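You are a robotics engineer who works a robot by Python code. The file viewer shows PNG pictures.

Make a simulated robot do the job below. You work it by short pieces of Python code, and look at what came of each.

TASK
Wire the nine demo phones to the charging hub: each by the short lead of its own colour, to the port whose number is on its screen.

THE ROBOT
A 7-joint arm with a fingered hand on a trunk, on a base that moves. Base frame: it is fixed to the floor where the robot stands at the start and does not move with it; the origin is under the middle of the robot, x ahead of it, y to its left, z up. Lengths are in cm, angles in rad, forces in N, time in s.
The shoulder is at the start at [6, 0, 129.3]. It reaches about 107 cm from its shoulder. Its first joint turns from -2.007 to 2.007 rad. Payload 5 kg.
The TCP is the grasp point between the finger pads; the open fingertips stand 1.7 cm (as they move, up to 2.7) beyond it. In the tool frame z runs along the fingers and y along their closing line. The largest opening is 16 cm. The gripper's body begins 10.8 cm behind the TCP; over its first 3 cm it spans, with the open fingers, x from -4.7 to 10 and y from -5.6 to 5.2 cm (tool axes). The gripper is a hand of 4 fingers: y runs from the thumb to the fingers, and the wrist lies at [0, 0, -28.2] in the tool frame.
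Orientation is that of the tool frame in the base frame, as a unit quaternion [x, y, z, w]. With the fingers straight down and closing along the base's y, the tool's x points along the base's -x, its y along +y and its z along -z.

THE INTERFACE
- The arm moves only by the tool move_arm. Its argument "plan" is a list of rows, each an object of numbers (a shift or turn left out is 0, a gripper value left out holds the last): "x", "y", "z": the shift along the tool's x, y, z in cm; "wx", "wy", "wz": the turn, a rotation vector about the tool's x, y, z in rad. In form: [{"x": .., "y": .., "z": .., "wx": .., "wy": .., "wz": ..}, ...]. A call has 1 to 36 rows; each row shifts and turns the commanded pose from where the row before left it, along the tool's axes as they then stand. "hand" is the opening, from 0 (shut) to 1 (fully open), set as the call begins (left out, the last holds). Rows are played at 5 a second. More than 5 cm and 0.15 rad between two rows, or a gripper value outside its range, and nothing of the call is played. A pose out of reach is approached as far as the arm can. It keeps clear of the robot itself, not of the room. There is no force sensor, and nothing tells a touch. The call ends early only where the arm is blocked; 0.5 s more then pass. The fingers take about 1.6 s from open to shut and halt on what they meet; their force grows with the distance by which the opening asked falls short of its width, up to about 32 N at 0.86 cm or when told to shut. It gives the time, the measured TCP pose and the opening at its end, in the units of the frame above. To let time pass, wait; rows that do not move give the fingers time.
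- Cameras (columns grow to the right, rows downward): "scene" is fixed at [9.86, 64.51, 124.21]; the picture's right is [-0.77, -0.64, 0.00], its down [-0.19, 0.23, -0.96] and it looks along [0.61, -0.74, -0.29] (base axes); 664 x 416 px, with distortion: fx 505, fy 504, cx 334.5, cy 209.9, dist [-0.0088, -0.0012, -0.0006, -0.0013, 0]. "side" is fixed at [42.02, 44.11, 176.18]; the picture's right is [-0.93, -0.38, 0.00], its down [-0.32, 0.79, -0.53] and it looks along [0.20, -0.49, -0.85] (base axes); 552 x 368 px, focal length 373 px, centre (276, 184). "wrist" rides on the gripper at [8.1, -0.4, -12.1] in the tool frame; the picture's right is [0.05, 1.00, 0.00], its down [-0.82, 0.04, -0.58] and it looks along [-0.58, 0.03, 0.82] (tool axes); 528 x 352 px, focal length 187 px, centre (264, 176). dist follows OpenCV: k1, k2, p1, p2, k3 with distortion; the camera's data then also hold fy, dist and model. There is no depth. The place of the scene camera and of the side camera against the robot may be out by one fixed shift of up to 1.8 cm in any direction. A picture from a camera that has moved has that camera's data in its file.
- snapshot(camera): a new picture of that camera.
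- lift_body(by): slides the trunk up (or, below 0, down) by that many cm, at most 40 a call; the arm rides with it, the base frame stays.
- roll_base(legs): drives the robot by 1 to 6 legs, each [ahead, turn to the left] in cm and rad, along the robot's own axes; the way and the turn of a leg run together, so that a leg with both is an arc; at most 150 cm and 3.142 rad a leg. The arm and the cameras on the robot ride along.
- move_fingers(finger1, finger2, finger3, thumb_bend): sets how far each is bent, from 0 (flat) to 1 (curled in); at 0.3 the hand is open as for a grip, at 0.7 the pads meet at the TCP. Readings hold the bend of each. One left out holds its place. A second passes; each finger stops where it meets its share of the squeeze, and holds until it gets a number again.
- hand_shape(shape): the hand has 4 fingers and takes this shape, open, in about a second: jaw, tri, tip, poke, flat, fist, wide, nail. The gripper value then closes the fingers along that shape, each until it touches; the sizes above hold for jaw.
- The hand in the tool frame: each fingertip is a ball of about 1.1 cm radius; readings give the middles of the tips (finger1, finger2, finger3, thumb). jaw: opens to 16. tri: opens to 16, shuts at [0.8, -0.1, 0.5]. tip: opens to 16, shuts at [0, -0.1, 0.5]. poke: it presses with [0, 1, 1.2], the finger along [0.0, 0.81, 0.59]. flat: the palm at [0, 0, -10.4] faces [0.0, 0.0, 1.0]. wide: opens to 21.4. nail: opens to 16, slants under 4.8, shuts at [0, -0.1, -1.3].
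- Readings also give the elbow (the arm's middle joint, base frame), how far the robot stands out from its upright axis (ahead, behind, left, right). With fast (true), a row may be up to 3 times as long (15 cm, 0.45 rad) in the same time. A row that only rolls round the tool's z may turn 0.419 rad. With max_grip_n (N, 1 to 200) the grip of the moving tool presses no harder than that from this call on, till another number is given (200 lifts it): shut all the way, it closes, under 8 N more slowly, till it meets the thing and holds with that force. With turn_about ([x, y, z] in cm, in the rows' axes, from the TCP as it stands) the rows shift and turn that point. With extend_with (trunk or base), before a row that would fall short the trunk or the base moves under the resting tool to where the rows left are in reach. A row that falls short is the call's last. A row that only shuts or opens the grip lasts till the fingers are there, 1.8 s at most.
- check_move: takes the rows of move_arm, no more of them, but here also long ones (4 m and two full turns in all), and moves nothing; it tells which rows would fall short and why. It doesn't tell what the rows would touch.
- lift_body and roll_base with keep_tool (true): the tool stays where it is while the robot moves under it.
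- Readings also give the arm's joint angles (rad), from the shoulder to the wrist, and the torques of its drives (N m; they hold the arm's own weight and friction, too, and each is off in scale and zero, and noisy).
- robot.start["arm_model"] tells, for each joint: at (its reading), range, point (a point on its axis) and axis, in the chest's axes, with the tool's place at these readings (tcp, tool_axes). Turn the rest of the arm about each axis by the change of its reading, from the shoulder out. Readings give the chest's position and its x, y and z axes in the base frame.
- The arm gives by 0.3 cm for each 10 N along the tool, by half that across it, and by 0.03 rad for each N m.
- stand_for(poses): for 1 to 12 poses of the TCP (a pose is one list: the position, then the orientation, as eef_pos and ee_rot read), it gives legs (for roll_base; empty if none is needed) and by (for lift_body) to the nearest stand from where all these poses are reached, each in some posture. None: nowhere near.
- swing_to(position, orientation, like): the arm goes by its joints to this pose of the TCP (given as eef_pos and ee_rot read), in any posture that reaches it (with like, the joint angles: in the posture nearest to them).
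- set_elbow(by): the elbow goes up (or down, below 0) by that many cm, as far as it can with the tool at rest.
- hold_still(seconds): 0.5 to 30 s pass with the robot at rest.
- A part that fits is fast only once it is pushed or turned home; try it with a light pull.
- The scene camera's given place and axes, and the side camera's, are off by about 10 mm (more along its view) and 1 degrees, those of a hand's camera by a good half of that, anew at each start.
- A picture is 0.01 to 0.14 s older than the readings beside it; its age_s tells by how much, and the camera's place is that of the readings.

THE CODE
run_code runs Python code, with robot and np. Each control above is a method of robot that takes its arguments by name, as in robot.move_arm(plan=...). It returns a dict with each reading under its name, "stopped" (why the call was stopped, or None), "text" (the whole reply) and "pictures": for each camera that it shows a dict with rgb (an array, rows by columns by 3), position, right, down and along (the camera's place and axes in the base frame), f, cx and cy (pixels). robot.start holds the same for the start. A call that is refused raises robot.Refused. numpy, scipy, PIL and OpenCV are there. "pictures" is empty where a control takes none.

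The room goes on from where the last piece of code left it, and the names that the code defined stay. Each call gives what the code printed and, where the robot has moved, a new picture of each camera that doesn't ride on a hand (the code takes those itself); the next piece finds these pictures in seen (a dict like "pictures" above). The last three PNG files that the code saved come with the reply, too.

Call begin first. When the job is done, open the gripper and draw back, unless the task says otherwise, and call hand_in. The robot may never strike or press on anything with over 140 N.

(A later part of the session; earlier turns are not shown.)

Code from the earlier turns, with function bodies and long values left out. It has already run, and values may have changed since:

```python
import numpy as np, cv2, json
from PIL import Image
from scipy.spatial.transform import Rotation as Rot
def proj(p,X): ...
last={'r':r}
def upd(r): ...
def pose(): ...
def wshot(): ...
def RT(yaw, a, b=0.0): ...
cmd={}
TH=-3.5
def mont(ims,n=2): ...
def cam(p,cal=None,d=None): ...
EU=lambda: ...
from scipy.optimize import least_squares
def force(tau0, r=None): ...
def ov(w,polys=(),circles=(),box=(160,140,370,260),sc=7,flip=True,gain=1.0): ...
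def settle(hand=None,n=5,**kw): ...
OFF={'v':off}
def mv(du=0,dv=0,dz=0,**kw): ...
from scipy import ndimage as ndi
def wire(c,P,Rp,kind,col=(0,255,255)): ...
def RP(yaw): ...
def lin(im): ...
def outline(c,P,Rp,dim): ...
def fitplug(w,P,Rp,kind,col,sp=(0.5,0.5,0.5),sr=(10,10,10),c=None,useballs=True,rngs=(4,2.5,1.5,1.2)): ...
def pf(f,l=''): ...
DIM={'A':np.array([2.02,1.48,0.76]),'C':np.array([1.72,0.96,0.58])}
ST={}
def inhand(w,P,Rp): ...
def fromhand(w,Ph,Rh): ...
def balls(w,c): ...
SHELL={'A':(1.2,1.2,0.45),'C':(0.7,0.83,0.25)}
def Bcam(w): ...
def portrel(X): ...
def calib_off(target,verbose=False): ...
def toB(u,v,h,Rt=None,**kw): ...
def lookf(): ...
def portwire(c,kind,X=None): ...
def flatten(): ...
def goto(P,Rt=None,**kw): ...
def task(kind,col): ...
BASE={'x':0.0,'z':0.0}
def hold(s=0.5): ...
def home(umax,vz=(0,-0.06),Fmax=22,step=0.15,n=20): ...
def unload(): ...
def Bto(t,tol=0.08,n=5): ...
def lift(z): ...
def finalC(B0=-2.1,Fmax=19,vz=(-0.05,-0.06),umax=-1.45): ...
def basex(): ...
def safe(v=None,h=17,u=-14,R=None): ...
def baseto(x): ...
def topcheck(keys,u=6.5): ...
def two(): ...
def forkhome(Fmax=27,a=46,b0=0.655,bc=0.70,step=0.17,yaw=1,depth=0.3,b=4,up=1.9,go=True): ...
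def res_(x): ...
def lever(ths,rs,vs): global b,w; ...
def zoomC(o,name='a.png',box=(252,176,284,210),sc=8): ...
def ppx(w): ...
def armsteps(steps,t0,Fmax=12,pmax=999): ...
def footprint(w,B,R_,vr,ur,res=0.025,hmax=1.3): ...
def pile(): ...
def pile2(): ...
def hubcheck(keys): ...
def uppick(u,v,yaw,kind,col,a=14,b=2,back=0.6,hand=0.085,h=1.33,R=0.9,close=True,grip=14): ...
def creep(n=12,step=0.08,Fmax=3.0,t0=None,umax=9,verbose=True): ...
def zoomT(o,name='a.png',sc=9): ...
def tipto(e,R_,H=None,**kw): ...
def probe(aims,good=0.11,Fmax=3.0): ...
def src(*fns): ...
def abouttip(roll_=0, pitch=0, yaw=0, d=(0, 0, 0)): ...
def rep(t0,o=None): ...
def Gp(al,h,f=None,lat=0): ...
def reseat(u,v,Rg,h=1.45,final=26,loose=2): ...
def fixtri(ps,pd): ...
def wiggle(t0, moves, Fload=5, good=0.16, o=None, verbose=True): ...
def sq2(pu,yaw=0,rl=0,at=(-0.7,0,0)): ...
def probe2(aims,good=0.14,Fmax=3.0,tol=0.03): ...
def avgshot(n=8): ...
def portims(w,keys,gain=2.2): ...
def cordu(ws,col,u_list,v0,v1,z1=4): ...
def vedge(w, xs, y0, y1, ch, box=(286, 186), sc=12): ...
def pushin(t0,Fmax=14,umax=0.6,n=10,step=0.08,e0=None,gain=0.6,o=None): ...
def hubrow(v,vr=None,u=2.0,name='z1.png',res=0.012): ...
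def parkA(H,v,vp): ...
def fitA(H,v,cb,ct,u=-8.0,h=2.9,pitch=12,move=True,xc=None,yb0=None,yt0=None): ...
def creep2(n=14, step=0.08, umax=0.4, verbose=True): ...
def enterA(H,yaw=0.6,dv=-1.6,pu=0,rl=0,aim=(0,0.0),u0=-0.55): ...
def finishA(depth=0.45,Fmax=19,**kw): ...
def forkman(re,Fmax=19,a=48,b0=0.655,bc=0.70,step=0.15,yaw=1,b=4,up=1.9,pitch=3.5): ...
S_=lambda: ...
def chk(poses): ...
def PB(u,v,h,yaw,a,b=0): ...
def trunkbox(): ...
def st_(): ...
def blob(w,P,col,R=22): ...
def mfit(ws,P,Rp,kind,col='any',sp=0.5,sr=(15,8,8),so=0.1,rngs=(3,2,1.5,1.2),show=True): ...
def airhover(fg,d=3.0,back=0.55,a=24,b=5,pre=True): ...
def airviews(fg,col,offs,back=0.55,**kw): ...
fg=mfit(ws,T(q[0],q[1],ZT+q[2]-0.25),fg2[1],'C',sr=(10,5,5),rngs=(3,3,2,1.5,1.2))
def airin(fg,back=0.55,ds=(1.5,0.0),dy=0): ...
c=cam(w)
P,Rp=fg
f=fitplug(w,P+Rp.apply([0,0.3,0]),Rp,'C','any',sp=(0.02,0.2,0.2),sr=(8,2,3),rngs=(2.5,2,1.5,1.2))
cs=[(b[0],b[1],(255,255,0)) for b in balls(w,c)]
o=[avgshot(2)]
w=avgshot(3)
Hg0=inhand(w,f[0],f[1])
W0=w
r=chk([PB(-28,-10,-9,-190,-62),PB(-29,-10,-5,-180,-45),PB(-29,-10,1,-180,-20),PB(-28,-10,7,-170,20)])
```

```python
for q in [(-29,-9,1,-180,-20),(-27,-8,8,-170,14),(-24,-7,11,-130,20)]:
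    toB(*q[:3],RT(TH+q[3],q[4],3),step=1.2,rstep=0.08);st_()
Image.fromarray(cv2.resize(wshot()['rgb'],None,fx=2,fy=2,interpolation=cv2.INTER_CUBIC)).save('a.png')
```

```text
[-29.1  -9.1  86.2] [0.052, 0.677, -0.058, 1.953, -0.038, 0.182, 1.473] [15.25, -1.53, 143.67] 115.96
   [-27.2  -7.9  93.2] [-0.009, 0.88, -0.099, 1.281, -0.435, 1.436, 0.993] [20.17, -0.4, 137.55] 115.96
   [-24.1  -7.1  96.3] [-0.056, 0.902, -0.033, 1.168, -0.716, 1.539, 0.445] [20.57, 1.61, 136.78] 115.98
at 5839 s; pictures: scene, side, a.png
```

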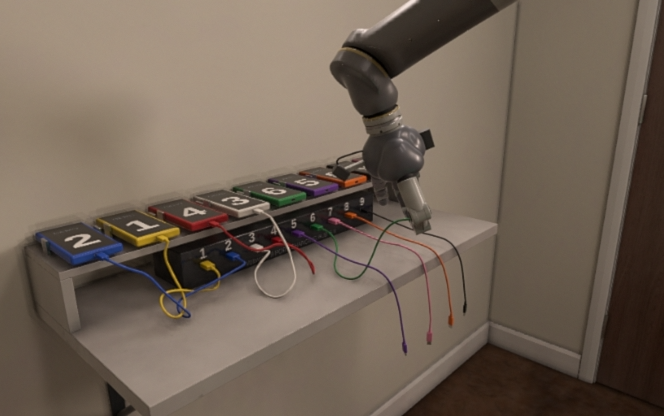

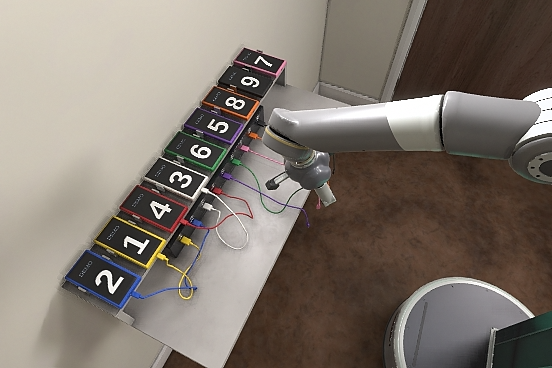

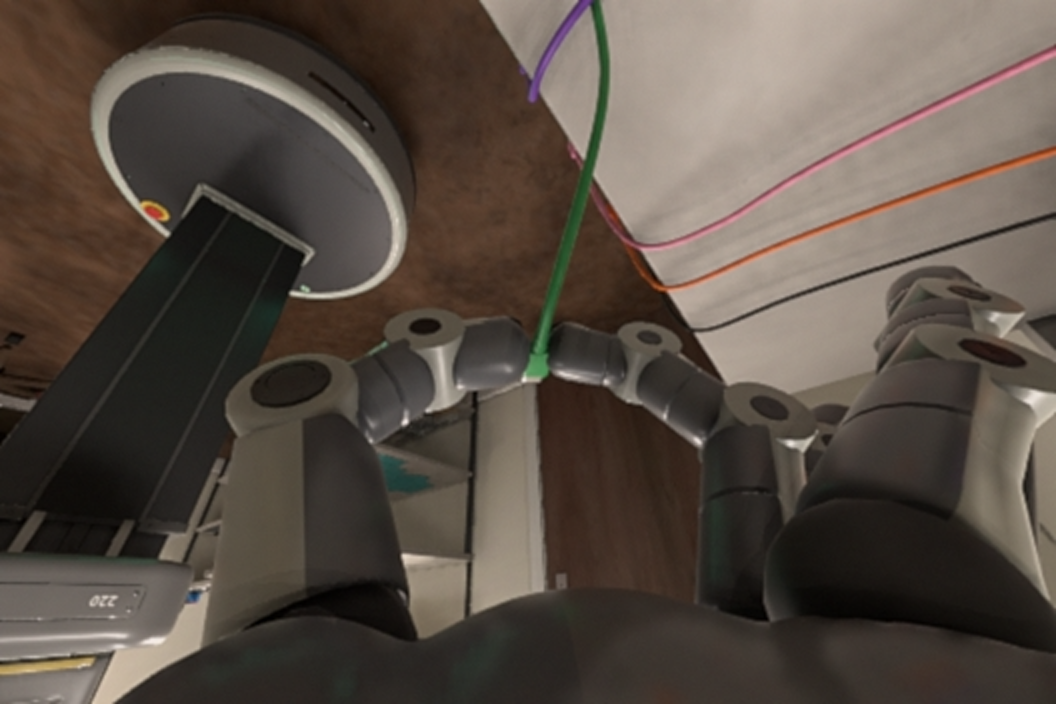

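```python
for q in [(-21,-6,12,-90,20),(-19,-5,12,-45,22)]:
    toB(*q[:3],RT(TH+q[3],q[4],3),step=1.2,rstep=0.08);st_()
r=upd(robot.set_elbow(by=-4));st_();print(r['text'][:150])
def grip(ws,name='a.png',gain=1.5): Image.fromarray(mont([ov(x,box=(248,155,288,200),sc=9,gain=gain) for x in ws],len(ws))).save(name)
grip([W0,avgshot(3)])
```

```text
[-21.1  -6.1  97. ] [-0.038, 0.817, 0.063, 1.311, -0.806, 1.248, 0.04] [18.84, 1.14, 139.63] 115.98
   [-18.9  -5.1  97. ] [0.117, 0.717, 0.244, 1.529, -0.885, 0.846, -0.428] [16.24, -2.67, 142.43] 115.96
   [-18.9  -5.2  97. ] [0.49, 0.878, 0.831, 1.527, -1.466, 1.138, -0.269] [17.14, -12.23, 138.2] 115.83
clock: 5845.2
eef_pos: [57.49, -4.33, 95.81]
ee_rot: [0.411, 0.891, -0.055, 0.186]
gripper_width: 12.94
shape: fingers
bend: [0.0, 0.74, 0.0, 0.87]
fi
at 5845 s; pictures: scene, side, a.png
```

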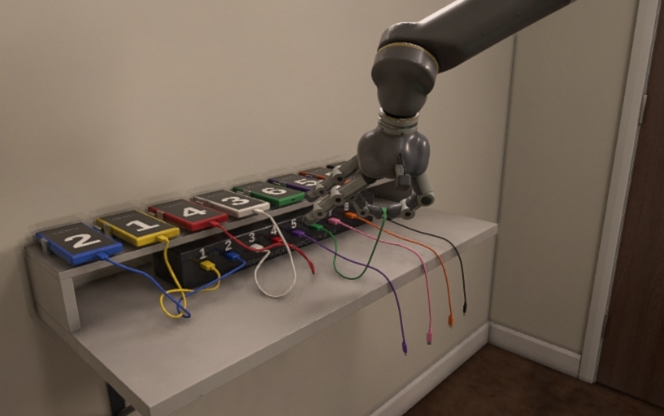

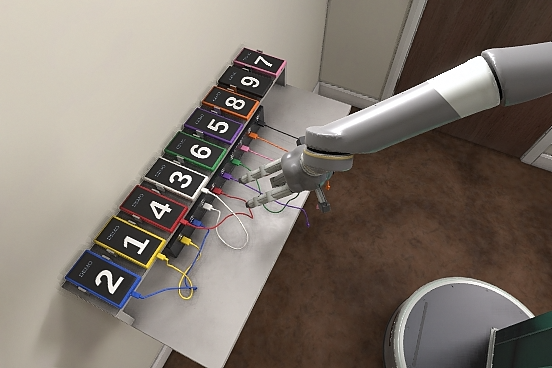

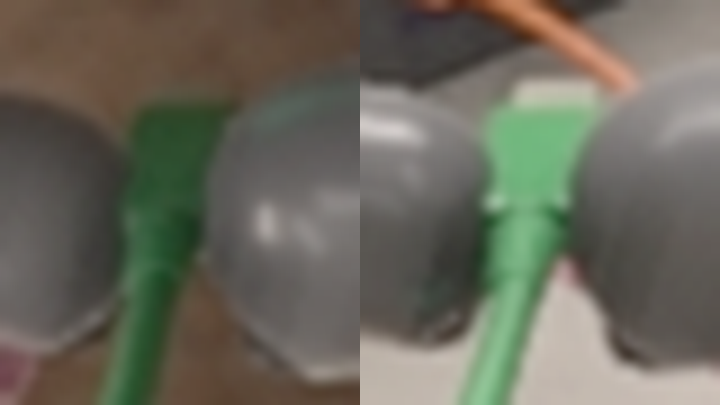

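```python
toB(-19,-5,13.5,RT(TH-15,24,5),step=1.2,rstep=0.08)
r=upd(robot.set_elbow(by=-16));st_()
def rollk(x):
    r=upd(robot.roll_base(legs=[[float(x),0]],keep_tool=True));BASE['x']=basex();cmd['P'],cmd['R']=pose();OFF['v']=np.zeros(3);trunkbox();print('  rollk',r.get('stopped'),basex());return r
rollk(-basex());st_()
toB(-12,-3.5,12.5,RT(TH,24,5),step=1.2,rstep=0.08,pad=1);hold();st_()
w=calib_off(None);print(OFF['v'],w.get('ob'));w=avgshot(5);grip([W0,w])
Image.fromarray(cv2.resize(w['rgb'][::-1,::-1],None,fx=2,fy=2,interpolation=cv2.INTER_CUBIC)).save('z1.png')
```

```text
[-19.   -5.1  98.6] [0.878, 1.361, 1.553, 1.66, -2.154, 1.517, -0.846] [14.87, -26.69, 123.72] 115.68
  rollk None 0.36
   [-18.7  -4.7  98.5] [1.215, 1.332, 1.658, 2.253, -2.204, 1.583, -0.599] [22.51, -33.95, 125.34] 115.83
   [-12.2  -3.5  97.7] [1.138, 1.382, 1.611, 2.054, -2.115, 1.436, -0.925] [25.74, -32.81, 123.58] 116.13
[-0.21 -0.07  0.17] ['H1', 'Pgreen', 'Pblack', 'H9']
at 5855 s; pictures: scene, side, a.png, z1.png
```

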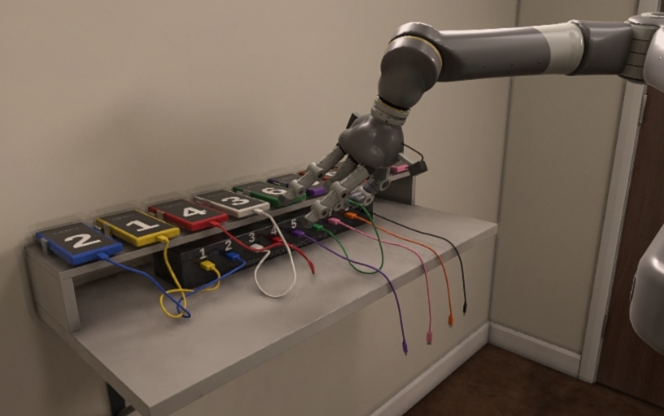

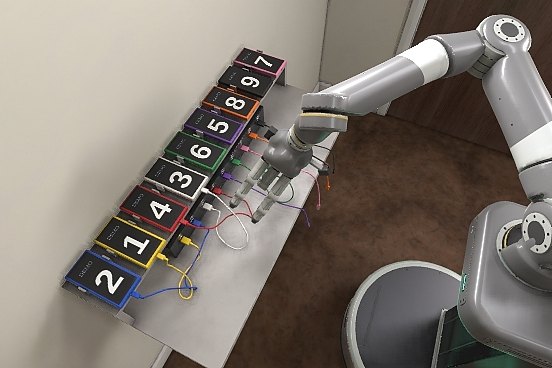

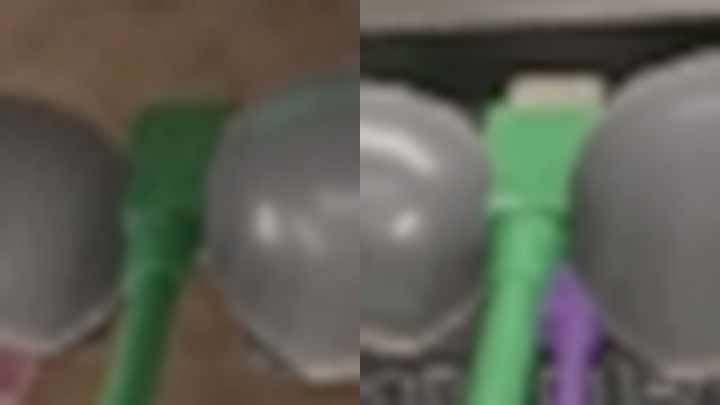

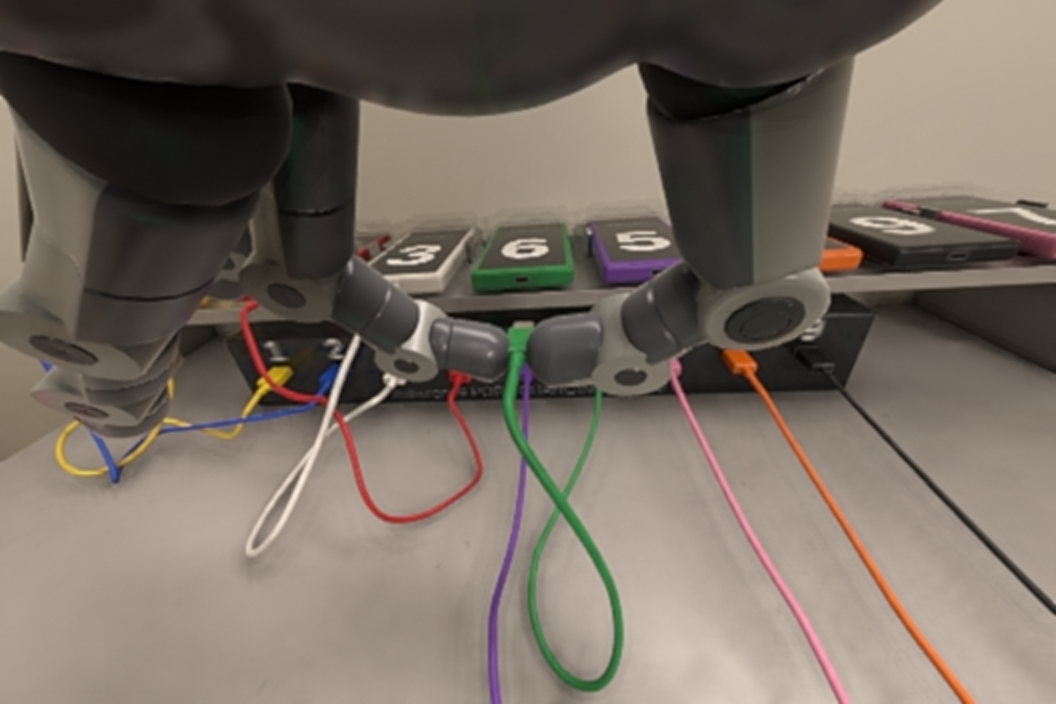

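```python
w=avgshot(10);ST['wb']=w;c=cam(w);P,Rq=fromhand(w,*Hg0)
def zm(w,H=None,name='z1.png',gain=1.0,box=(251,156,286,196),sc=16):
    ims=[ov(w,box=box,sc=sc,gain=gain)]
    if H is not None: ims.append(ov(w,wire(cam(w),*fromhand(w,*H),'C'),box=box,sc=sc,gain=gain))
    Image.fromarray(np.hstack(ims)).save(name)
zm(w,Hg0);print(DIM['C'],SHELL['C'],w['tips'])
z=lambda p:((np.array([286,196])-proj(c,P+Rq.apply(p)))*16).round()
for n_,p in dict(tipL=(1.56,0.41,0.12),tipR=(1.56,-0.41,0.12),frL=(0.86,0.48,0.29),frR=(0.86,-0.48,0.29),reL=(-0.86,0.48,0.29),reR=(-0.86,-0.48,0.29),boot=(-1.8,0,0)).items(): print(n_,z(p))
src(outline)
```

```text
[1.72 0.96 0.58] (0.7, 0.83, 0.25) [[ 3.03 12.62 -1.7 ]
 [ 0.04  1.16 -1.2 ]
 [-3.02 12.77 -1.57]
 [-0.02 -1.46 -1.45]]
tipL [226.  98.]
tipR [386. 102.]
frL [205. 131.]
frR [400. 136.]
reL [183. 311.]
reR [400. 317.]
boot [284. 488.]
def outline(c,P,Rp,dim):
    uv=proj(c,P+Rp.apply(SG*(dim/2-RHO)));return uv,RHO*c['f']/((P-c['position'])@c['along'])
at 5855 s; pictures: z1.png
```

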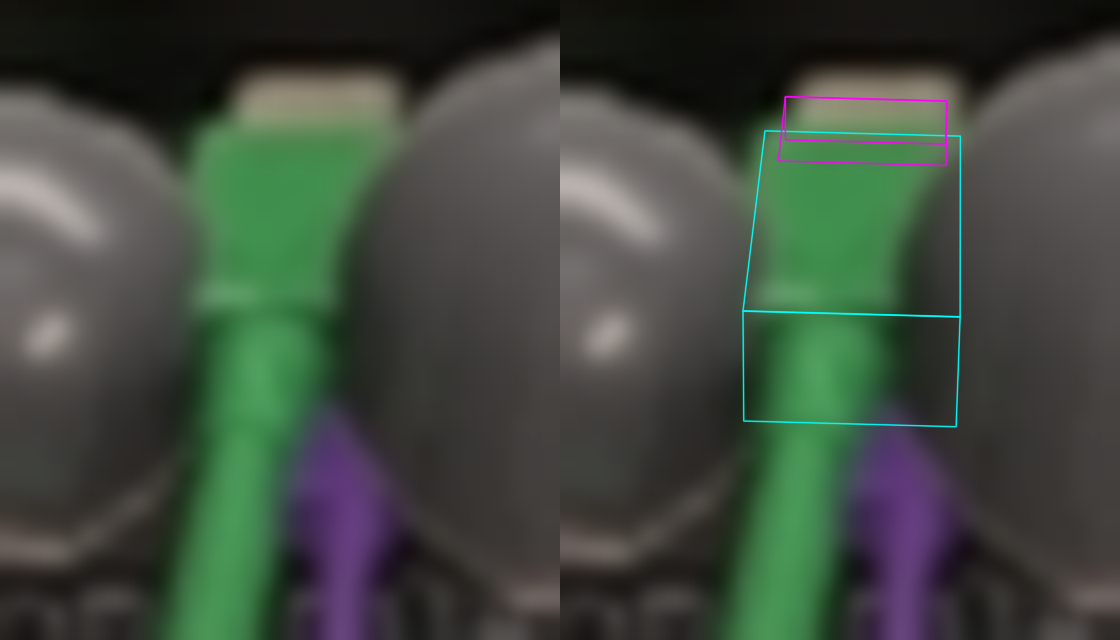

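```python
BX=(286,196)
def hedge(w,ys,x0,x1,ch,box=BX,sc=16):
    im=ndi.spline_filter(ch.astype(float));xs=np.arange(x0,x1,0.5);out=[]
    for y in ys:
        v=ndi.map_coordinates(im,[np.full(len(xs),box[1]-y/sc-0.5),box[0]-xs/sc-0.5],order=3,prefilter=False);g=np.abs(np.gradient(v));g=np.maximum(g-0.4*g.max(),0);i=np.argmax(g);m=np.abs(xs-xs[i])<18;out.append((g[m]@xs[m])/g[m].sum())
    return np.array(out)
Lm=lin(w['rgb'].astype(np.float32));Y=w['rgb'].astype(float).mean(2);Rr=w['rgb'][...,0].astype(float)
xs=np.arange(270,370,12.);yt=vedge(w,xs,45,95,Y,box=BX,sc=16);print(yt.round(1),np.degrees(np.polyfit(xs,yt,1)[0]))
yf=vedge(w,xs,100,150,Rr,box=BX,sc=16);print(yf.round(1),np.degrees(np.polyfit(xs,yf,1)[0]))
print(hedge(w,[90,100],210,260,Y),hedge(w,[90,95],380,425,Y))
G=w['rgb'][...,1].astype(float);xs2=np.arange(215,320,12.);yr=vedge(w,xs2,295,335,G,box=BX,sc=16);print(yr.round(1))
print(hedge(w,[340,370,400,420],175,225,G-Rr),hedge(w,[340,370,390],300,355,G-Rr))
```

```text
[74.9 74.6 74.5 74.7 75.  75.  74.6 74.3 74.4] -0.18698799189217888
[129.4 129.7 129.2 128.7 128.7 128.8 128.4 126.9 125.4] -2.030578716473566
[237.18 234.06] [397.7  397.48]
[309.7 306.7 305.6 304.8 324.8 323.5 323.9 302.  303.6]
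[206.29 207.98 202.23 201.06] [327.02 323.47 318.89]
at 5855 s; pictures: none, as the robot has not moved
```

```python
def ypr_t(H,a=24,b=5): return (RT(0,a,b)*H[1]).as_euler('xyz',degrees=True).round(1)
pts=[((1.56,0.29,0.125),(None,74.85)),((1.56,-0.29,0.125),(None,74.55)),((1.3,0,0.06),(316.5,None)),((0.82,0,0.275),(None,128.5)),((-0.83,0,0.26),(None,303)),((-0.95,0,0),(266,None))]
H0=(Hg0[0],RT(0,24,5).inv()*Rot.from_euler('xyz',[0,0,-1],degrees=True))
def kp3(w,H,pts,sp=(0.1,0.3,0.1),sr=(6,4,5),box=BX,sc=16,s=0.06):
    c=cam(w);P0,R0=fromhand(w,*H);sig=np.concatenate([sp,np.radians(sr)]);get=lambda x:(P0+R0.apply(x[:3]),R0*Rot.from_rotvec(x[3:]))
    A=np.array([p[0] for p in pts],float);U=np.array([[np.nan if t is None else b-t/sc for t,b in zip(p[1],box)] for p in pts],float);m=~np.isnan(U);S=np.array([[p[2] if len(p)>2 else s]*2 for p in pts])
    fun=lambda y:np.concatenate([((proj(c,get(y*sig)[0]+get(y*sig)[1].apply(A))-U)/S)[m],y])
    y=least_squares(fun,np.zeros(6)).x;x=y*sig;Hn=inhand(w,*get(x));print('  kp dx',x[:3].round(2),'rpy',ypr_t(Hn),'res',(fun(y)[:-6]*S[m]).round(2));return Hn
pts=[p+(s,) for p,s in zip(pts,(0.04,0.04,0.1,0.25,0.25,0.2))]
Hg=kp3(w,H0,pts);zm(w,Hg);print(Hg[0].round(2))
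tt=np.mean([wshot()['tips'] for i in range(1)],0);print(tt)
```

```text
kp dx [0.05 0.03 0.06] rpy [ 1.3 -2.1 -2.1] res [-0.01 -0.    0.    0.52 -0.17 -0.  ]
[-0.52 -0.   -1.11]
[[ 3.03 12.62 -1.7 ]
 [ 0.04  1.16 -1.2 ]
 [-3.02 12.77 -1.57]
 [-0.02 -1.46 -1.45]]
at 5855 s; pictures: z1.png
```

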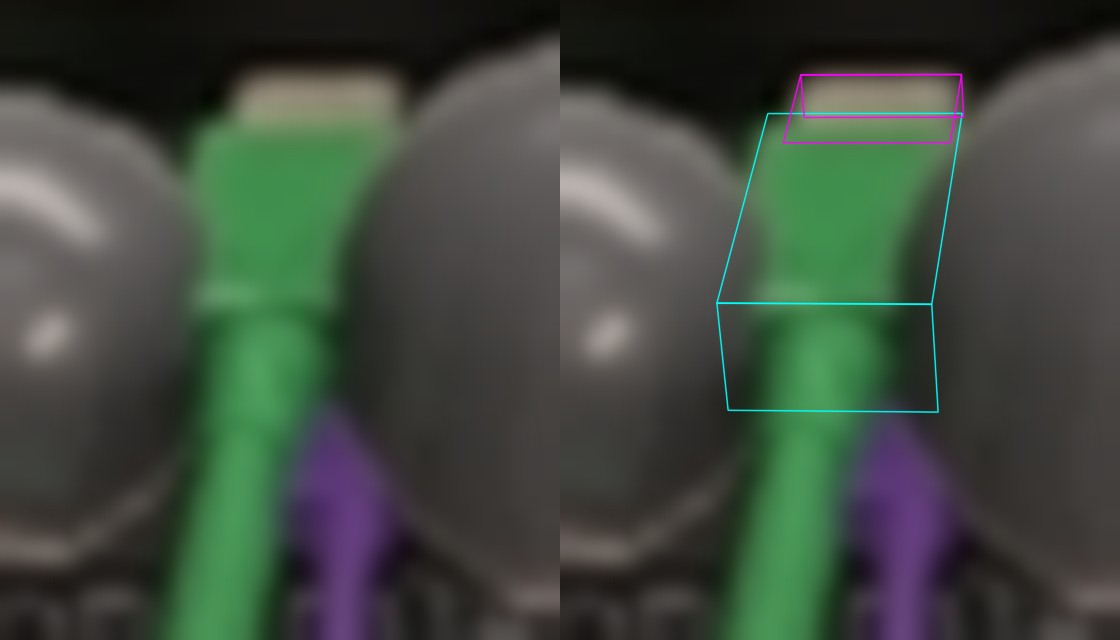

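```python
task('C','green');ST['H']=Hg;ST['wb']=w
tipto((-6,1.3,1.2),RP(0)*Hg[1].inv(),step=1.2)
o,t0,L=enterA(Hg,yaw=0,dv=1.3)
```

```text
sq [-2.02  1.32  0.2 ] [-0.2  0.4  0. ] tool [ 0.2 22.2  4.1] {'phones/thumb': 0.52}
  sq [-0.86  1.34  0.  ] [-0.2  0.3  0.1] tool [ 0.2 22.2  4.1] {'phones/f3': 0.49}
  fine r [-0.56  1.36  0.06]
   [-0.47 1.36 0.05|-1] [-0.36 1.36 0.06|1] [-0.26 1.37 0.06|-1] [-0.17 1.37 0.06|-1] [-0.07 1.37 0.06|-1] [-0.05 1.39 0.06|2] [-0.05 1.38 -0.01|4]
  fine rmmm [-0.21 -0.03 -0.01]
   [-0.14 -0.02 0.01|-1] [-0.05 -0.01 -0.01|0] [0.01 0.01 0.02|1] [0.05 0.02 -0.01|3] [0.08 0.02 -0.02|1] [0.10 0.02 -0.05|3] [0.10 0.02 -0.04|3]
  slip [-0.8 -0.5  0. ] [-0.2  0.5  0.1] {'shelf/thumb': 1.25, 'phones/f3': 0.47}
at 5880 s; pictures: scene, side, a.png
```

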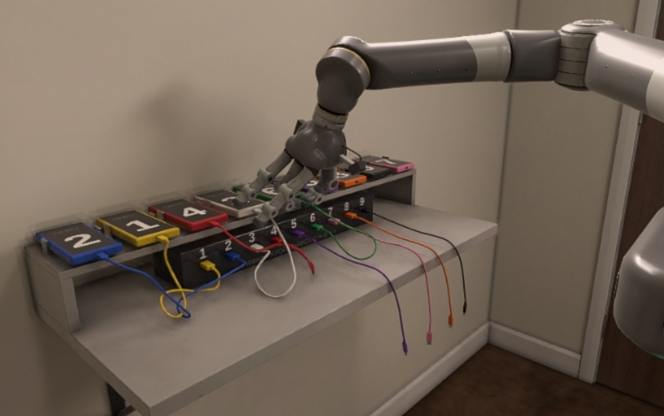

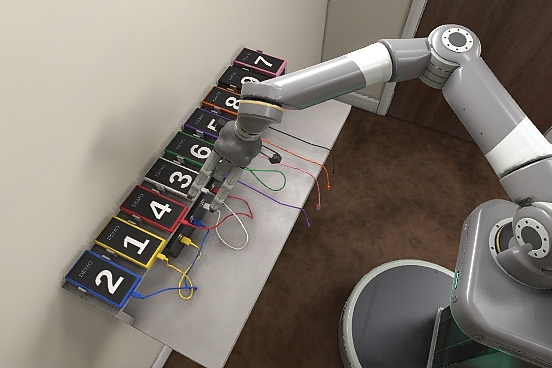

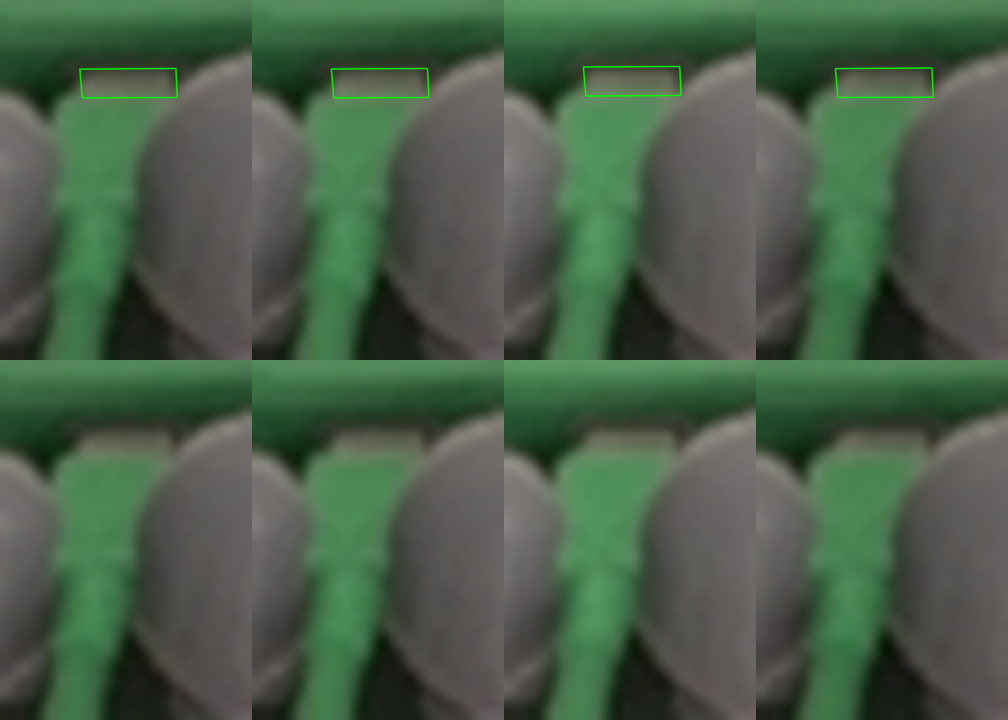

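```python
o,e,F=pushin(t0,Fmax=13,umax=0.75,n=12,e0=np.array([0,0.02,-0.02]));zoomT(o[-4:])
```

```text
0.09 0.01 -0.05 | F 0.7 -0.0 -0.4 | slip -0.4 -0.1 -0.0
  0.09 0.01 -0.05 | F 4.8 0.1 -0.7 | slip -0.2 -0.1 -0.0
  0.11 0.01 -0.05 | F 2.4 -0.2 0.2 | slip -1.1 -0.2 0.1
  0.13 0.02 -0.05 | F 5.0 1.8 0.5 | slip -1.3 -0.3 0.1
  0.17 0.04 -0.03 | F 7.5 0.9 -0.7 | slip -0.8 -0.6 -0.0
  0.22 0.03 0.00 | F 8.2 0.6 0.1 | slip -1.8 -0.7 -0.0
  0.31 0.03 0.06 | F 9.1 0.3 0.5 | slip -2.0 -0.5 -0.0
  0.35 0.06 -0.01 | F 9.7 1.0 -0.4 | slip -1.5 -0.6 0.0
  0.37 0.01 -0.04 | F 11.7 0.4 0.1 | slip -1.1 -1.1 -0.0
  0.44 0.02 -0.04 | F 14.5 0.2 -1.2 | slip -1.4 -1.4 -0.1
at 5884 s; pictures: scene, side, a.png
```

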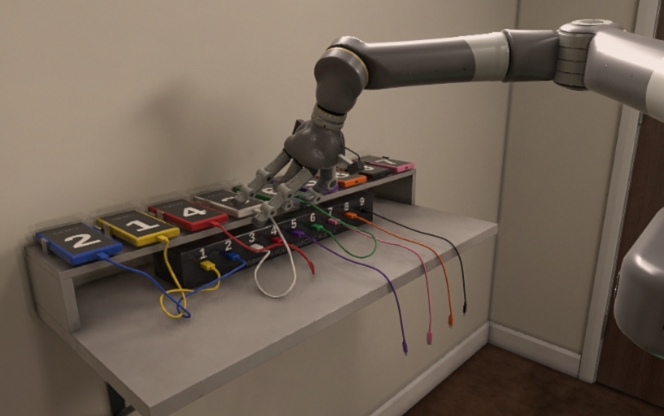

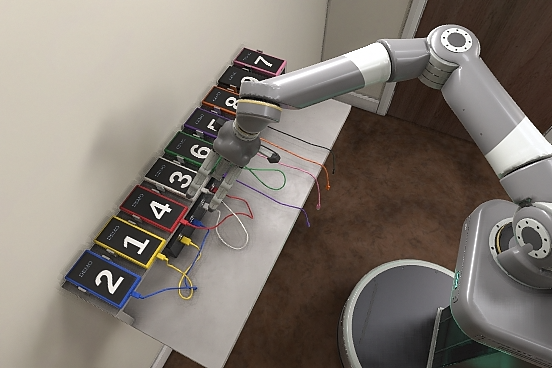

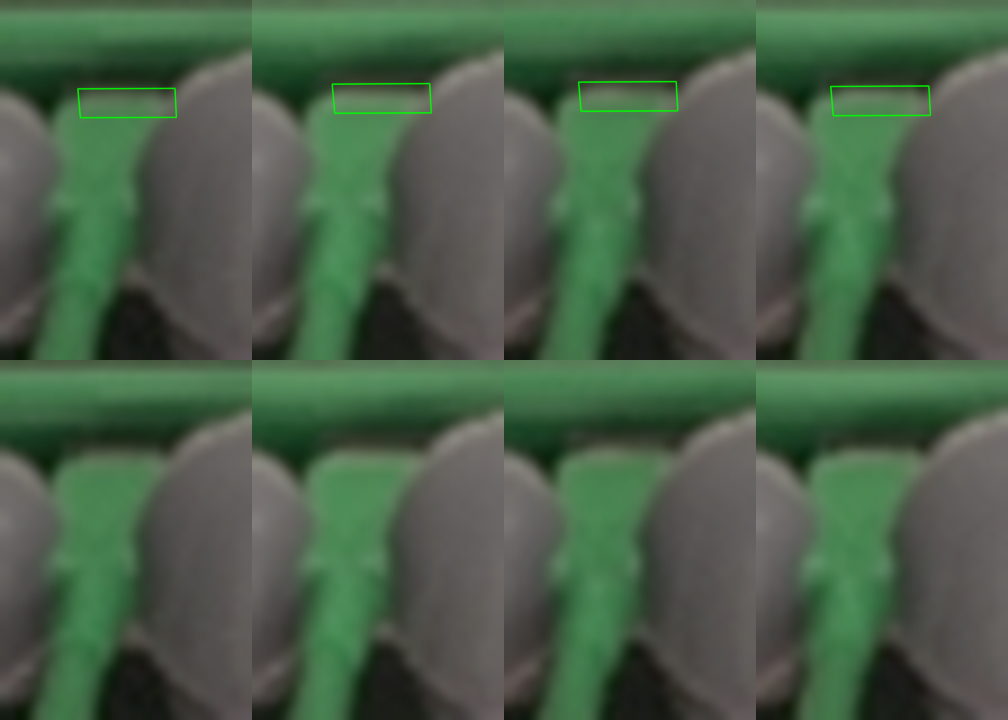

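```python
settle(0.0,max_grip_n=32);flatten();w,e=lookf();print(portrel(Bcam(w)).round(2),force(t0).round(1))
o,e,F=pushin(t0,Fmax=19,umax=0.95,n=10,e0=np.array([0,0.02,-0.02]));zoomT(o[-4:]);print(portrel(Bcam(o[-1])).round(2))
```

```text
idle [2.98, 12.45, -1.56] [-2.97, 12.44, -1.45]
[-1.43 -0.02  0.16] [ 3.8 -0.7  0.5]
  0.81 -0.00 -0.01 | F 5.0 -0.2 0.1 | slip -1.8 -3.0 1.0
  0.82 0.00 -0.01 | F 6.5 -0.9 -0.6 | slip -1.8 -3.0 1.0
  0.83 -0.01 -0.02 | F 8.7 0.2 0.3 | slip -1.8 -3.0 1.2
  0.85 0.01 -0.02 | F 10.8 1.0 -0.5 | slip -2.0 -3.0 1.3
  0.88 0.02 -0.01 | F 11.8 0.6 0.8 | slip -3.0 -3.0 1.1
  0.89 0.02 0.04 | F 14.6 0.4 -1.0 | slip -2.7 -3.0 1.2
  0.91 0.03 -0.03 | F 12.6 0.6 0.5 | slip -2.0 -3.0 0.8
  0.93 0.02 -0.05 | F 15.7 1.2 -0.5 | slip -2.1 -3.0 1.1
  0.97 0.02 -0.03 | F 16.1 0.5 -0.1 | slip -1.6 -3.0 1.1
[-1.27  0.01  0.14]
at 5892 s; pictures: scene, side, a.png
```

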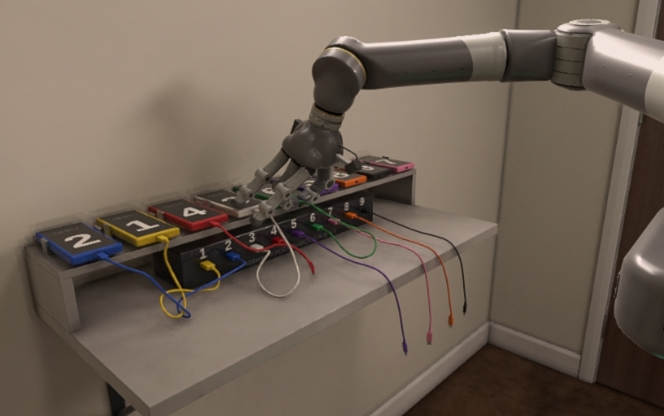

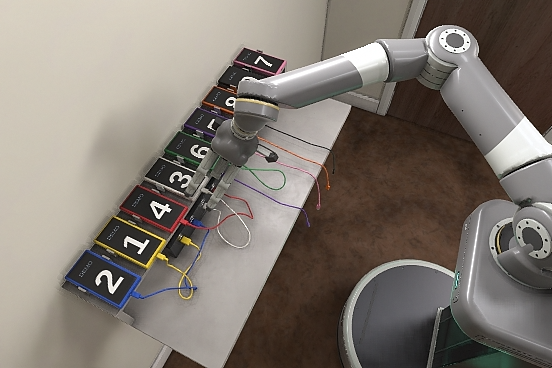

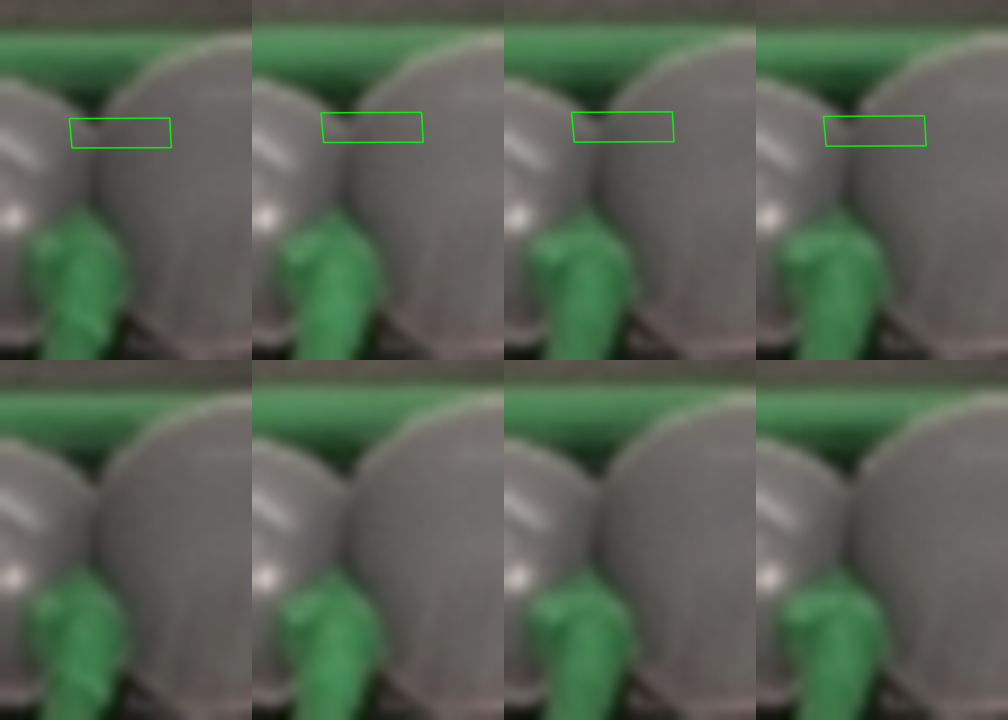

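```python
print(last['r']['fingertips']);o=[avgshot(2)]
mv(-0.55,0,0,check=False,step=0.3);hold();print(force(t0).round(1),portrel(Bcam(lookf()[0])).round(2));o.append(avgshot(2))
settle(0.0,max_grip_n=5);o.append(avgshot(2));print(last['r']['fingertips'])
Image.fromarray(mont([ov(x,portwire(cam(x),'C'),box=(244,140,292,200),sc=8,gain=1.4) for x in o],3)).save('a.png')
```

```text
[[2.98, 12.67, -1.57], [0.0, 0.93, -1.36], [-2.99, 12.15, -1.31], [0.03, -1.11, -1.62]]
[ 6.4 -0.2 -0.4] [-1.31 -0.    0.13]
[[2.95, 10.2, 0.06], [0.07, 1.02, -1.17], [-3.01, 11.35, -0.6], [0.04, -1.31, -1.41]]
at 5895 s; pictures: scene, side, a.png
```

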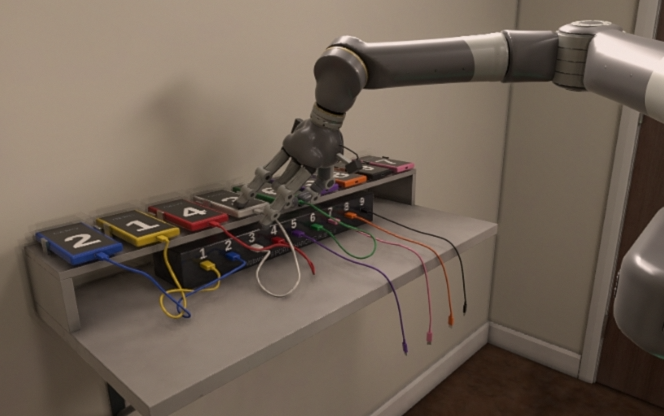

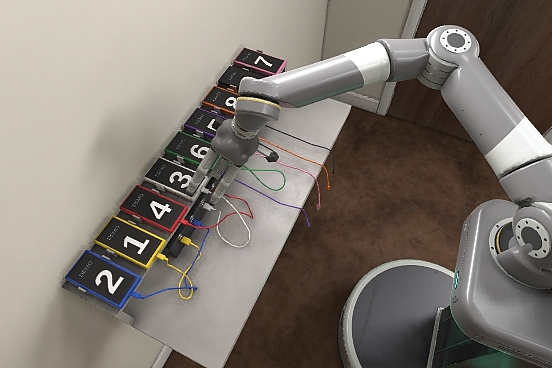

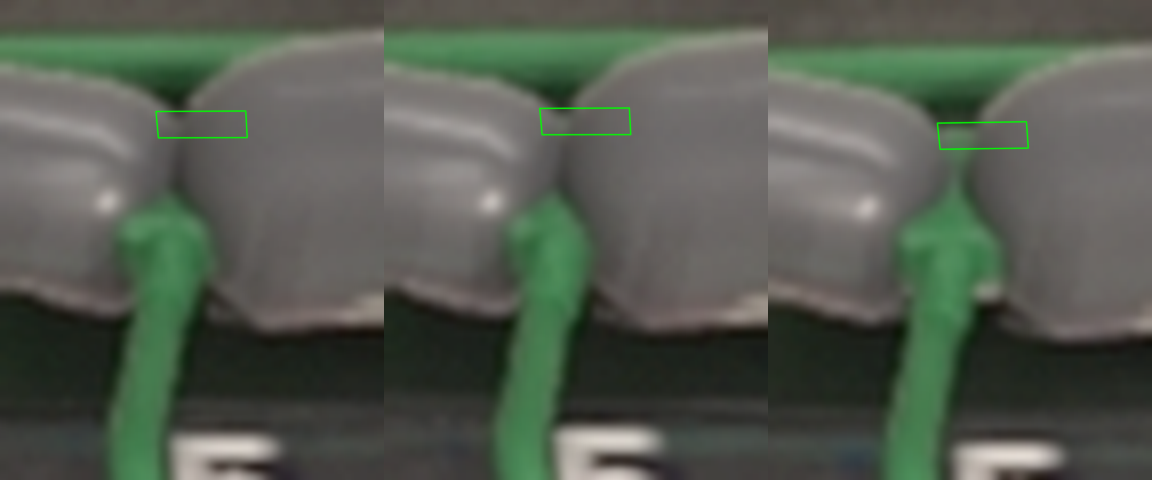

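```python
unload();o=[avgshot(2)];settle(0.03,max_grip_n=32);o.append(avgshot(2));print(last['r']['fingertips']);settle(0.085);flatten();o.append(avgshot(3));print(portrel(Bcam(lookf()[0])).round(2))
Pp=ST['port']-(0.86+0.35)*EU()
Image.fromarray(mont([ov(x,portwire(cam(x),'C'),box=(244,140,292,200),sc=7,gain=1.4) for x in o]+[ov(o[-1],wire(cam(o[-1]),Pp,RP(0),'C'),box=(244,140,292,200),sc=7,gain=1.4)],4)).save('a.png')
```

```text
[[3.06, 12.43, -1.5], [-0.03, 1.3, -1.03], [-2.95, 12.49, -1.52], [-0.01, -1.56, -1.42]]
  idle [3.06, 12.43, -1.5] [-2.95, 12.49, -1.52]
[-1.27  0.13  0.22]
at 5901 s; pictures: scene, side, a.png
```

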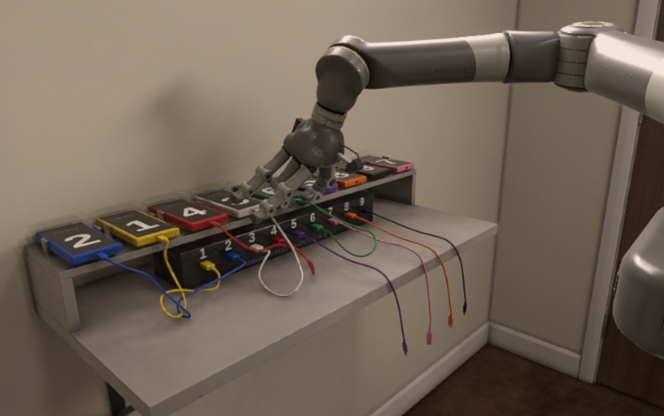

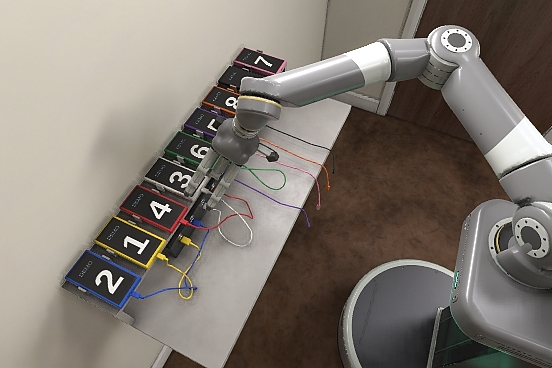

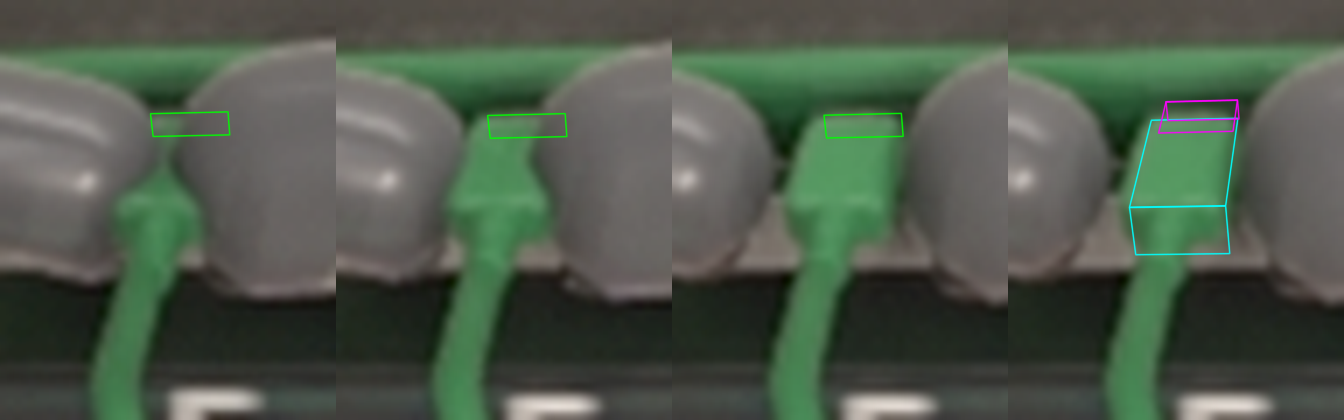

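```python
mv(-0.55,0,0,check=False,step=0.3,pad=1)
w=Bto([-1.85,0.05,-0.05],tol=0.06);settle(0,max_grip_n=5);r=settle(0,max_grip_n=32);flatten();print(last['r']['fingertips'])
why,L=home(-1.3,vz=(0.0,-0.06),Fmax=17,step=0.1)
```

```text
B [-1.85  0.06 -0.04] ['H3', 'H4', 'H5', 'Dgreen', 'H6', 'H7', 'H8']
  idle [3.03, 12.58, -1.62] [-3.03, 12.5, -1.46]
[[3.03, 12.58, -1.62], [0.03, 1.2, -1.23], [-3.03, 12.5, -1.46], [0.07, -1.53, -1.55]]
   far [-1.85 0.04 0.09|1 1 -2|2.73] [-1.85 0.04 0.05|6 1 -2|2.73] [-1.82 0.02 0.02|5 -1 -1|2.73] [-1.81 0.01 -0.02|9 -1 -1|2.73] [-1.71 0.01 -0.08|9 0 -1|2.73] [-1.60 0.01 -0.04|10 0 -2|2.73] [-1.52 0.01 -0.06|8 -0 -1|2.73] [-1.49 0.01 -0.11|7 -1 -0|2.73] [-1.48 -0.01 -0.08|11 -1 -1|2.73] [-1.45 -0.02 -0.08|12 -0 0|2.73] [-1.41 -0.01 -0.08|15 1 -1|2.73] [-1.17 -0.03 -0.03|11 1 0|2.44]
at 5917 s; pictures: scene, side, a.png
```

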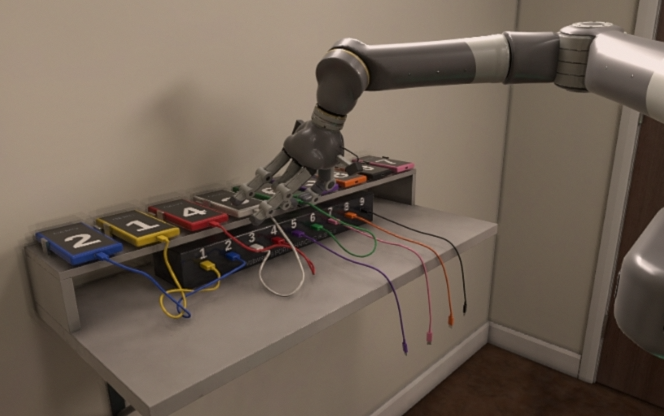

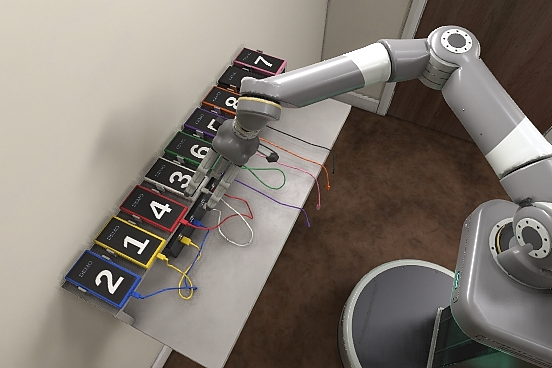

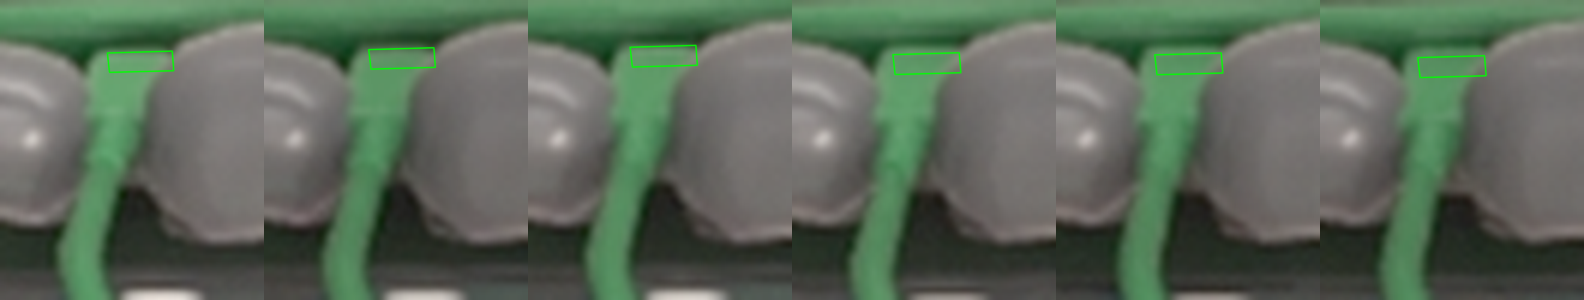

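```python
mv(-0.35,0,0,check=False);unload();settle(0.10,max_grip_n=32);flatten();mv(-0.3,0,1.5,check=False);mv(-2,0,2)
topcheck(['Pwhite','Pgreen'])
```

```text
idle [2.97, 12.48, -1.39] [-2.88, 12.65, -1.73]
Pwhite ['Dred', 'Dgreen']
Pgreen ['Dpurple']
at 5937 s; pictures: scene, side, z1.png
```

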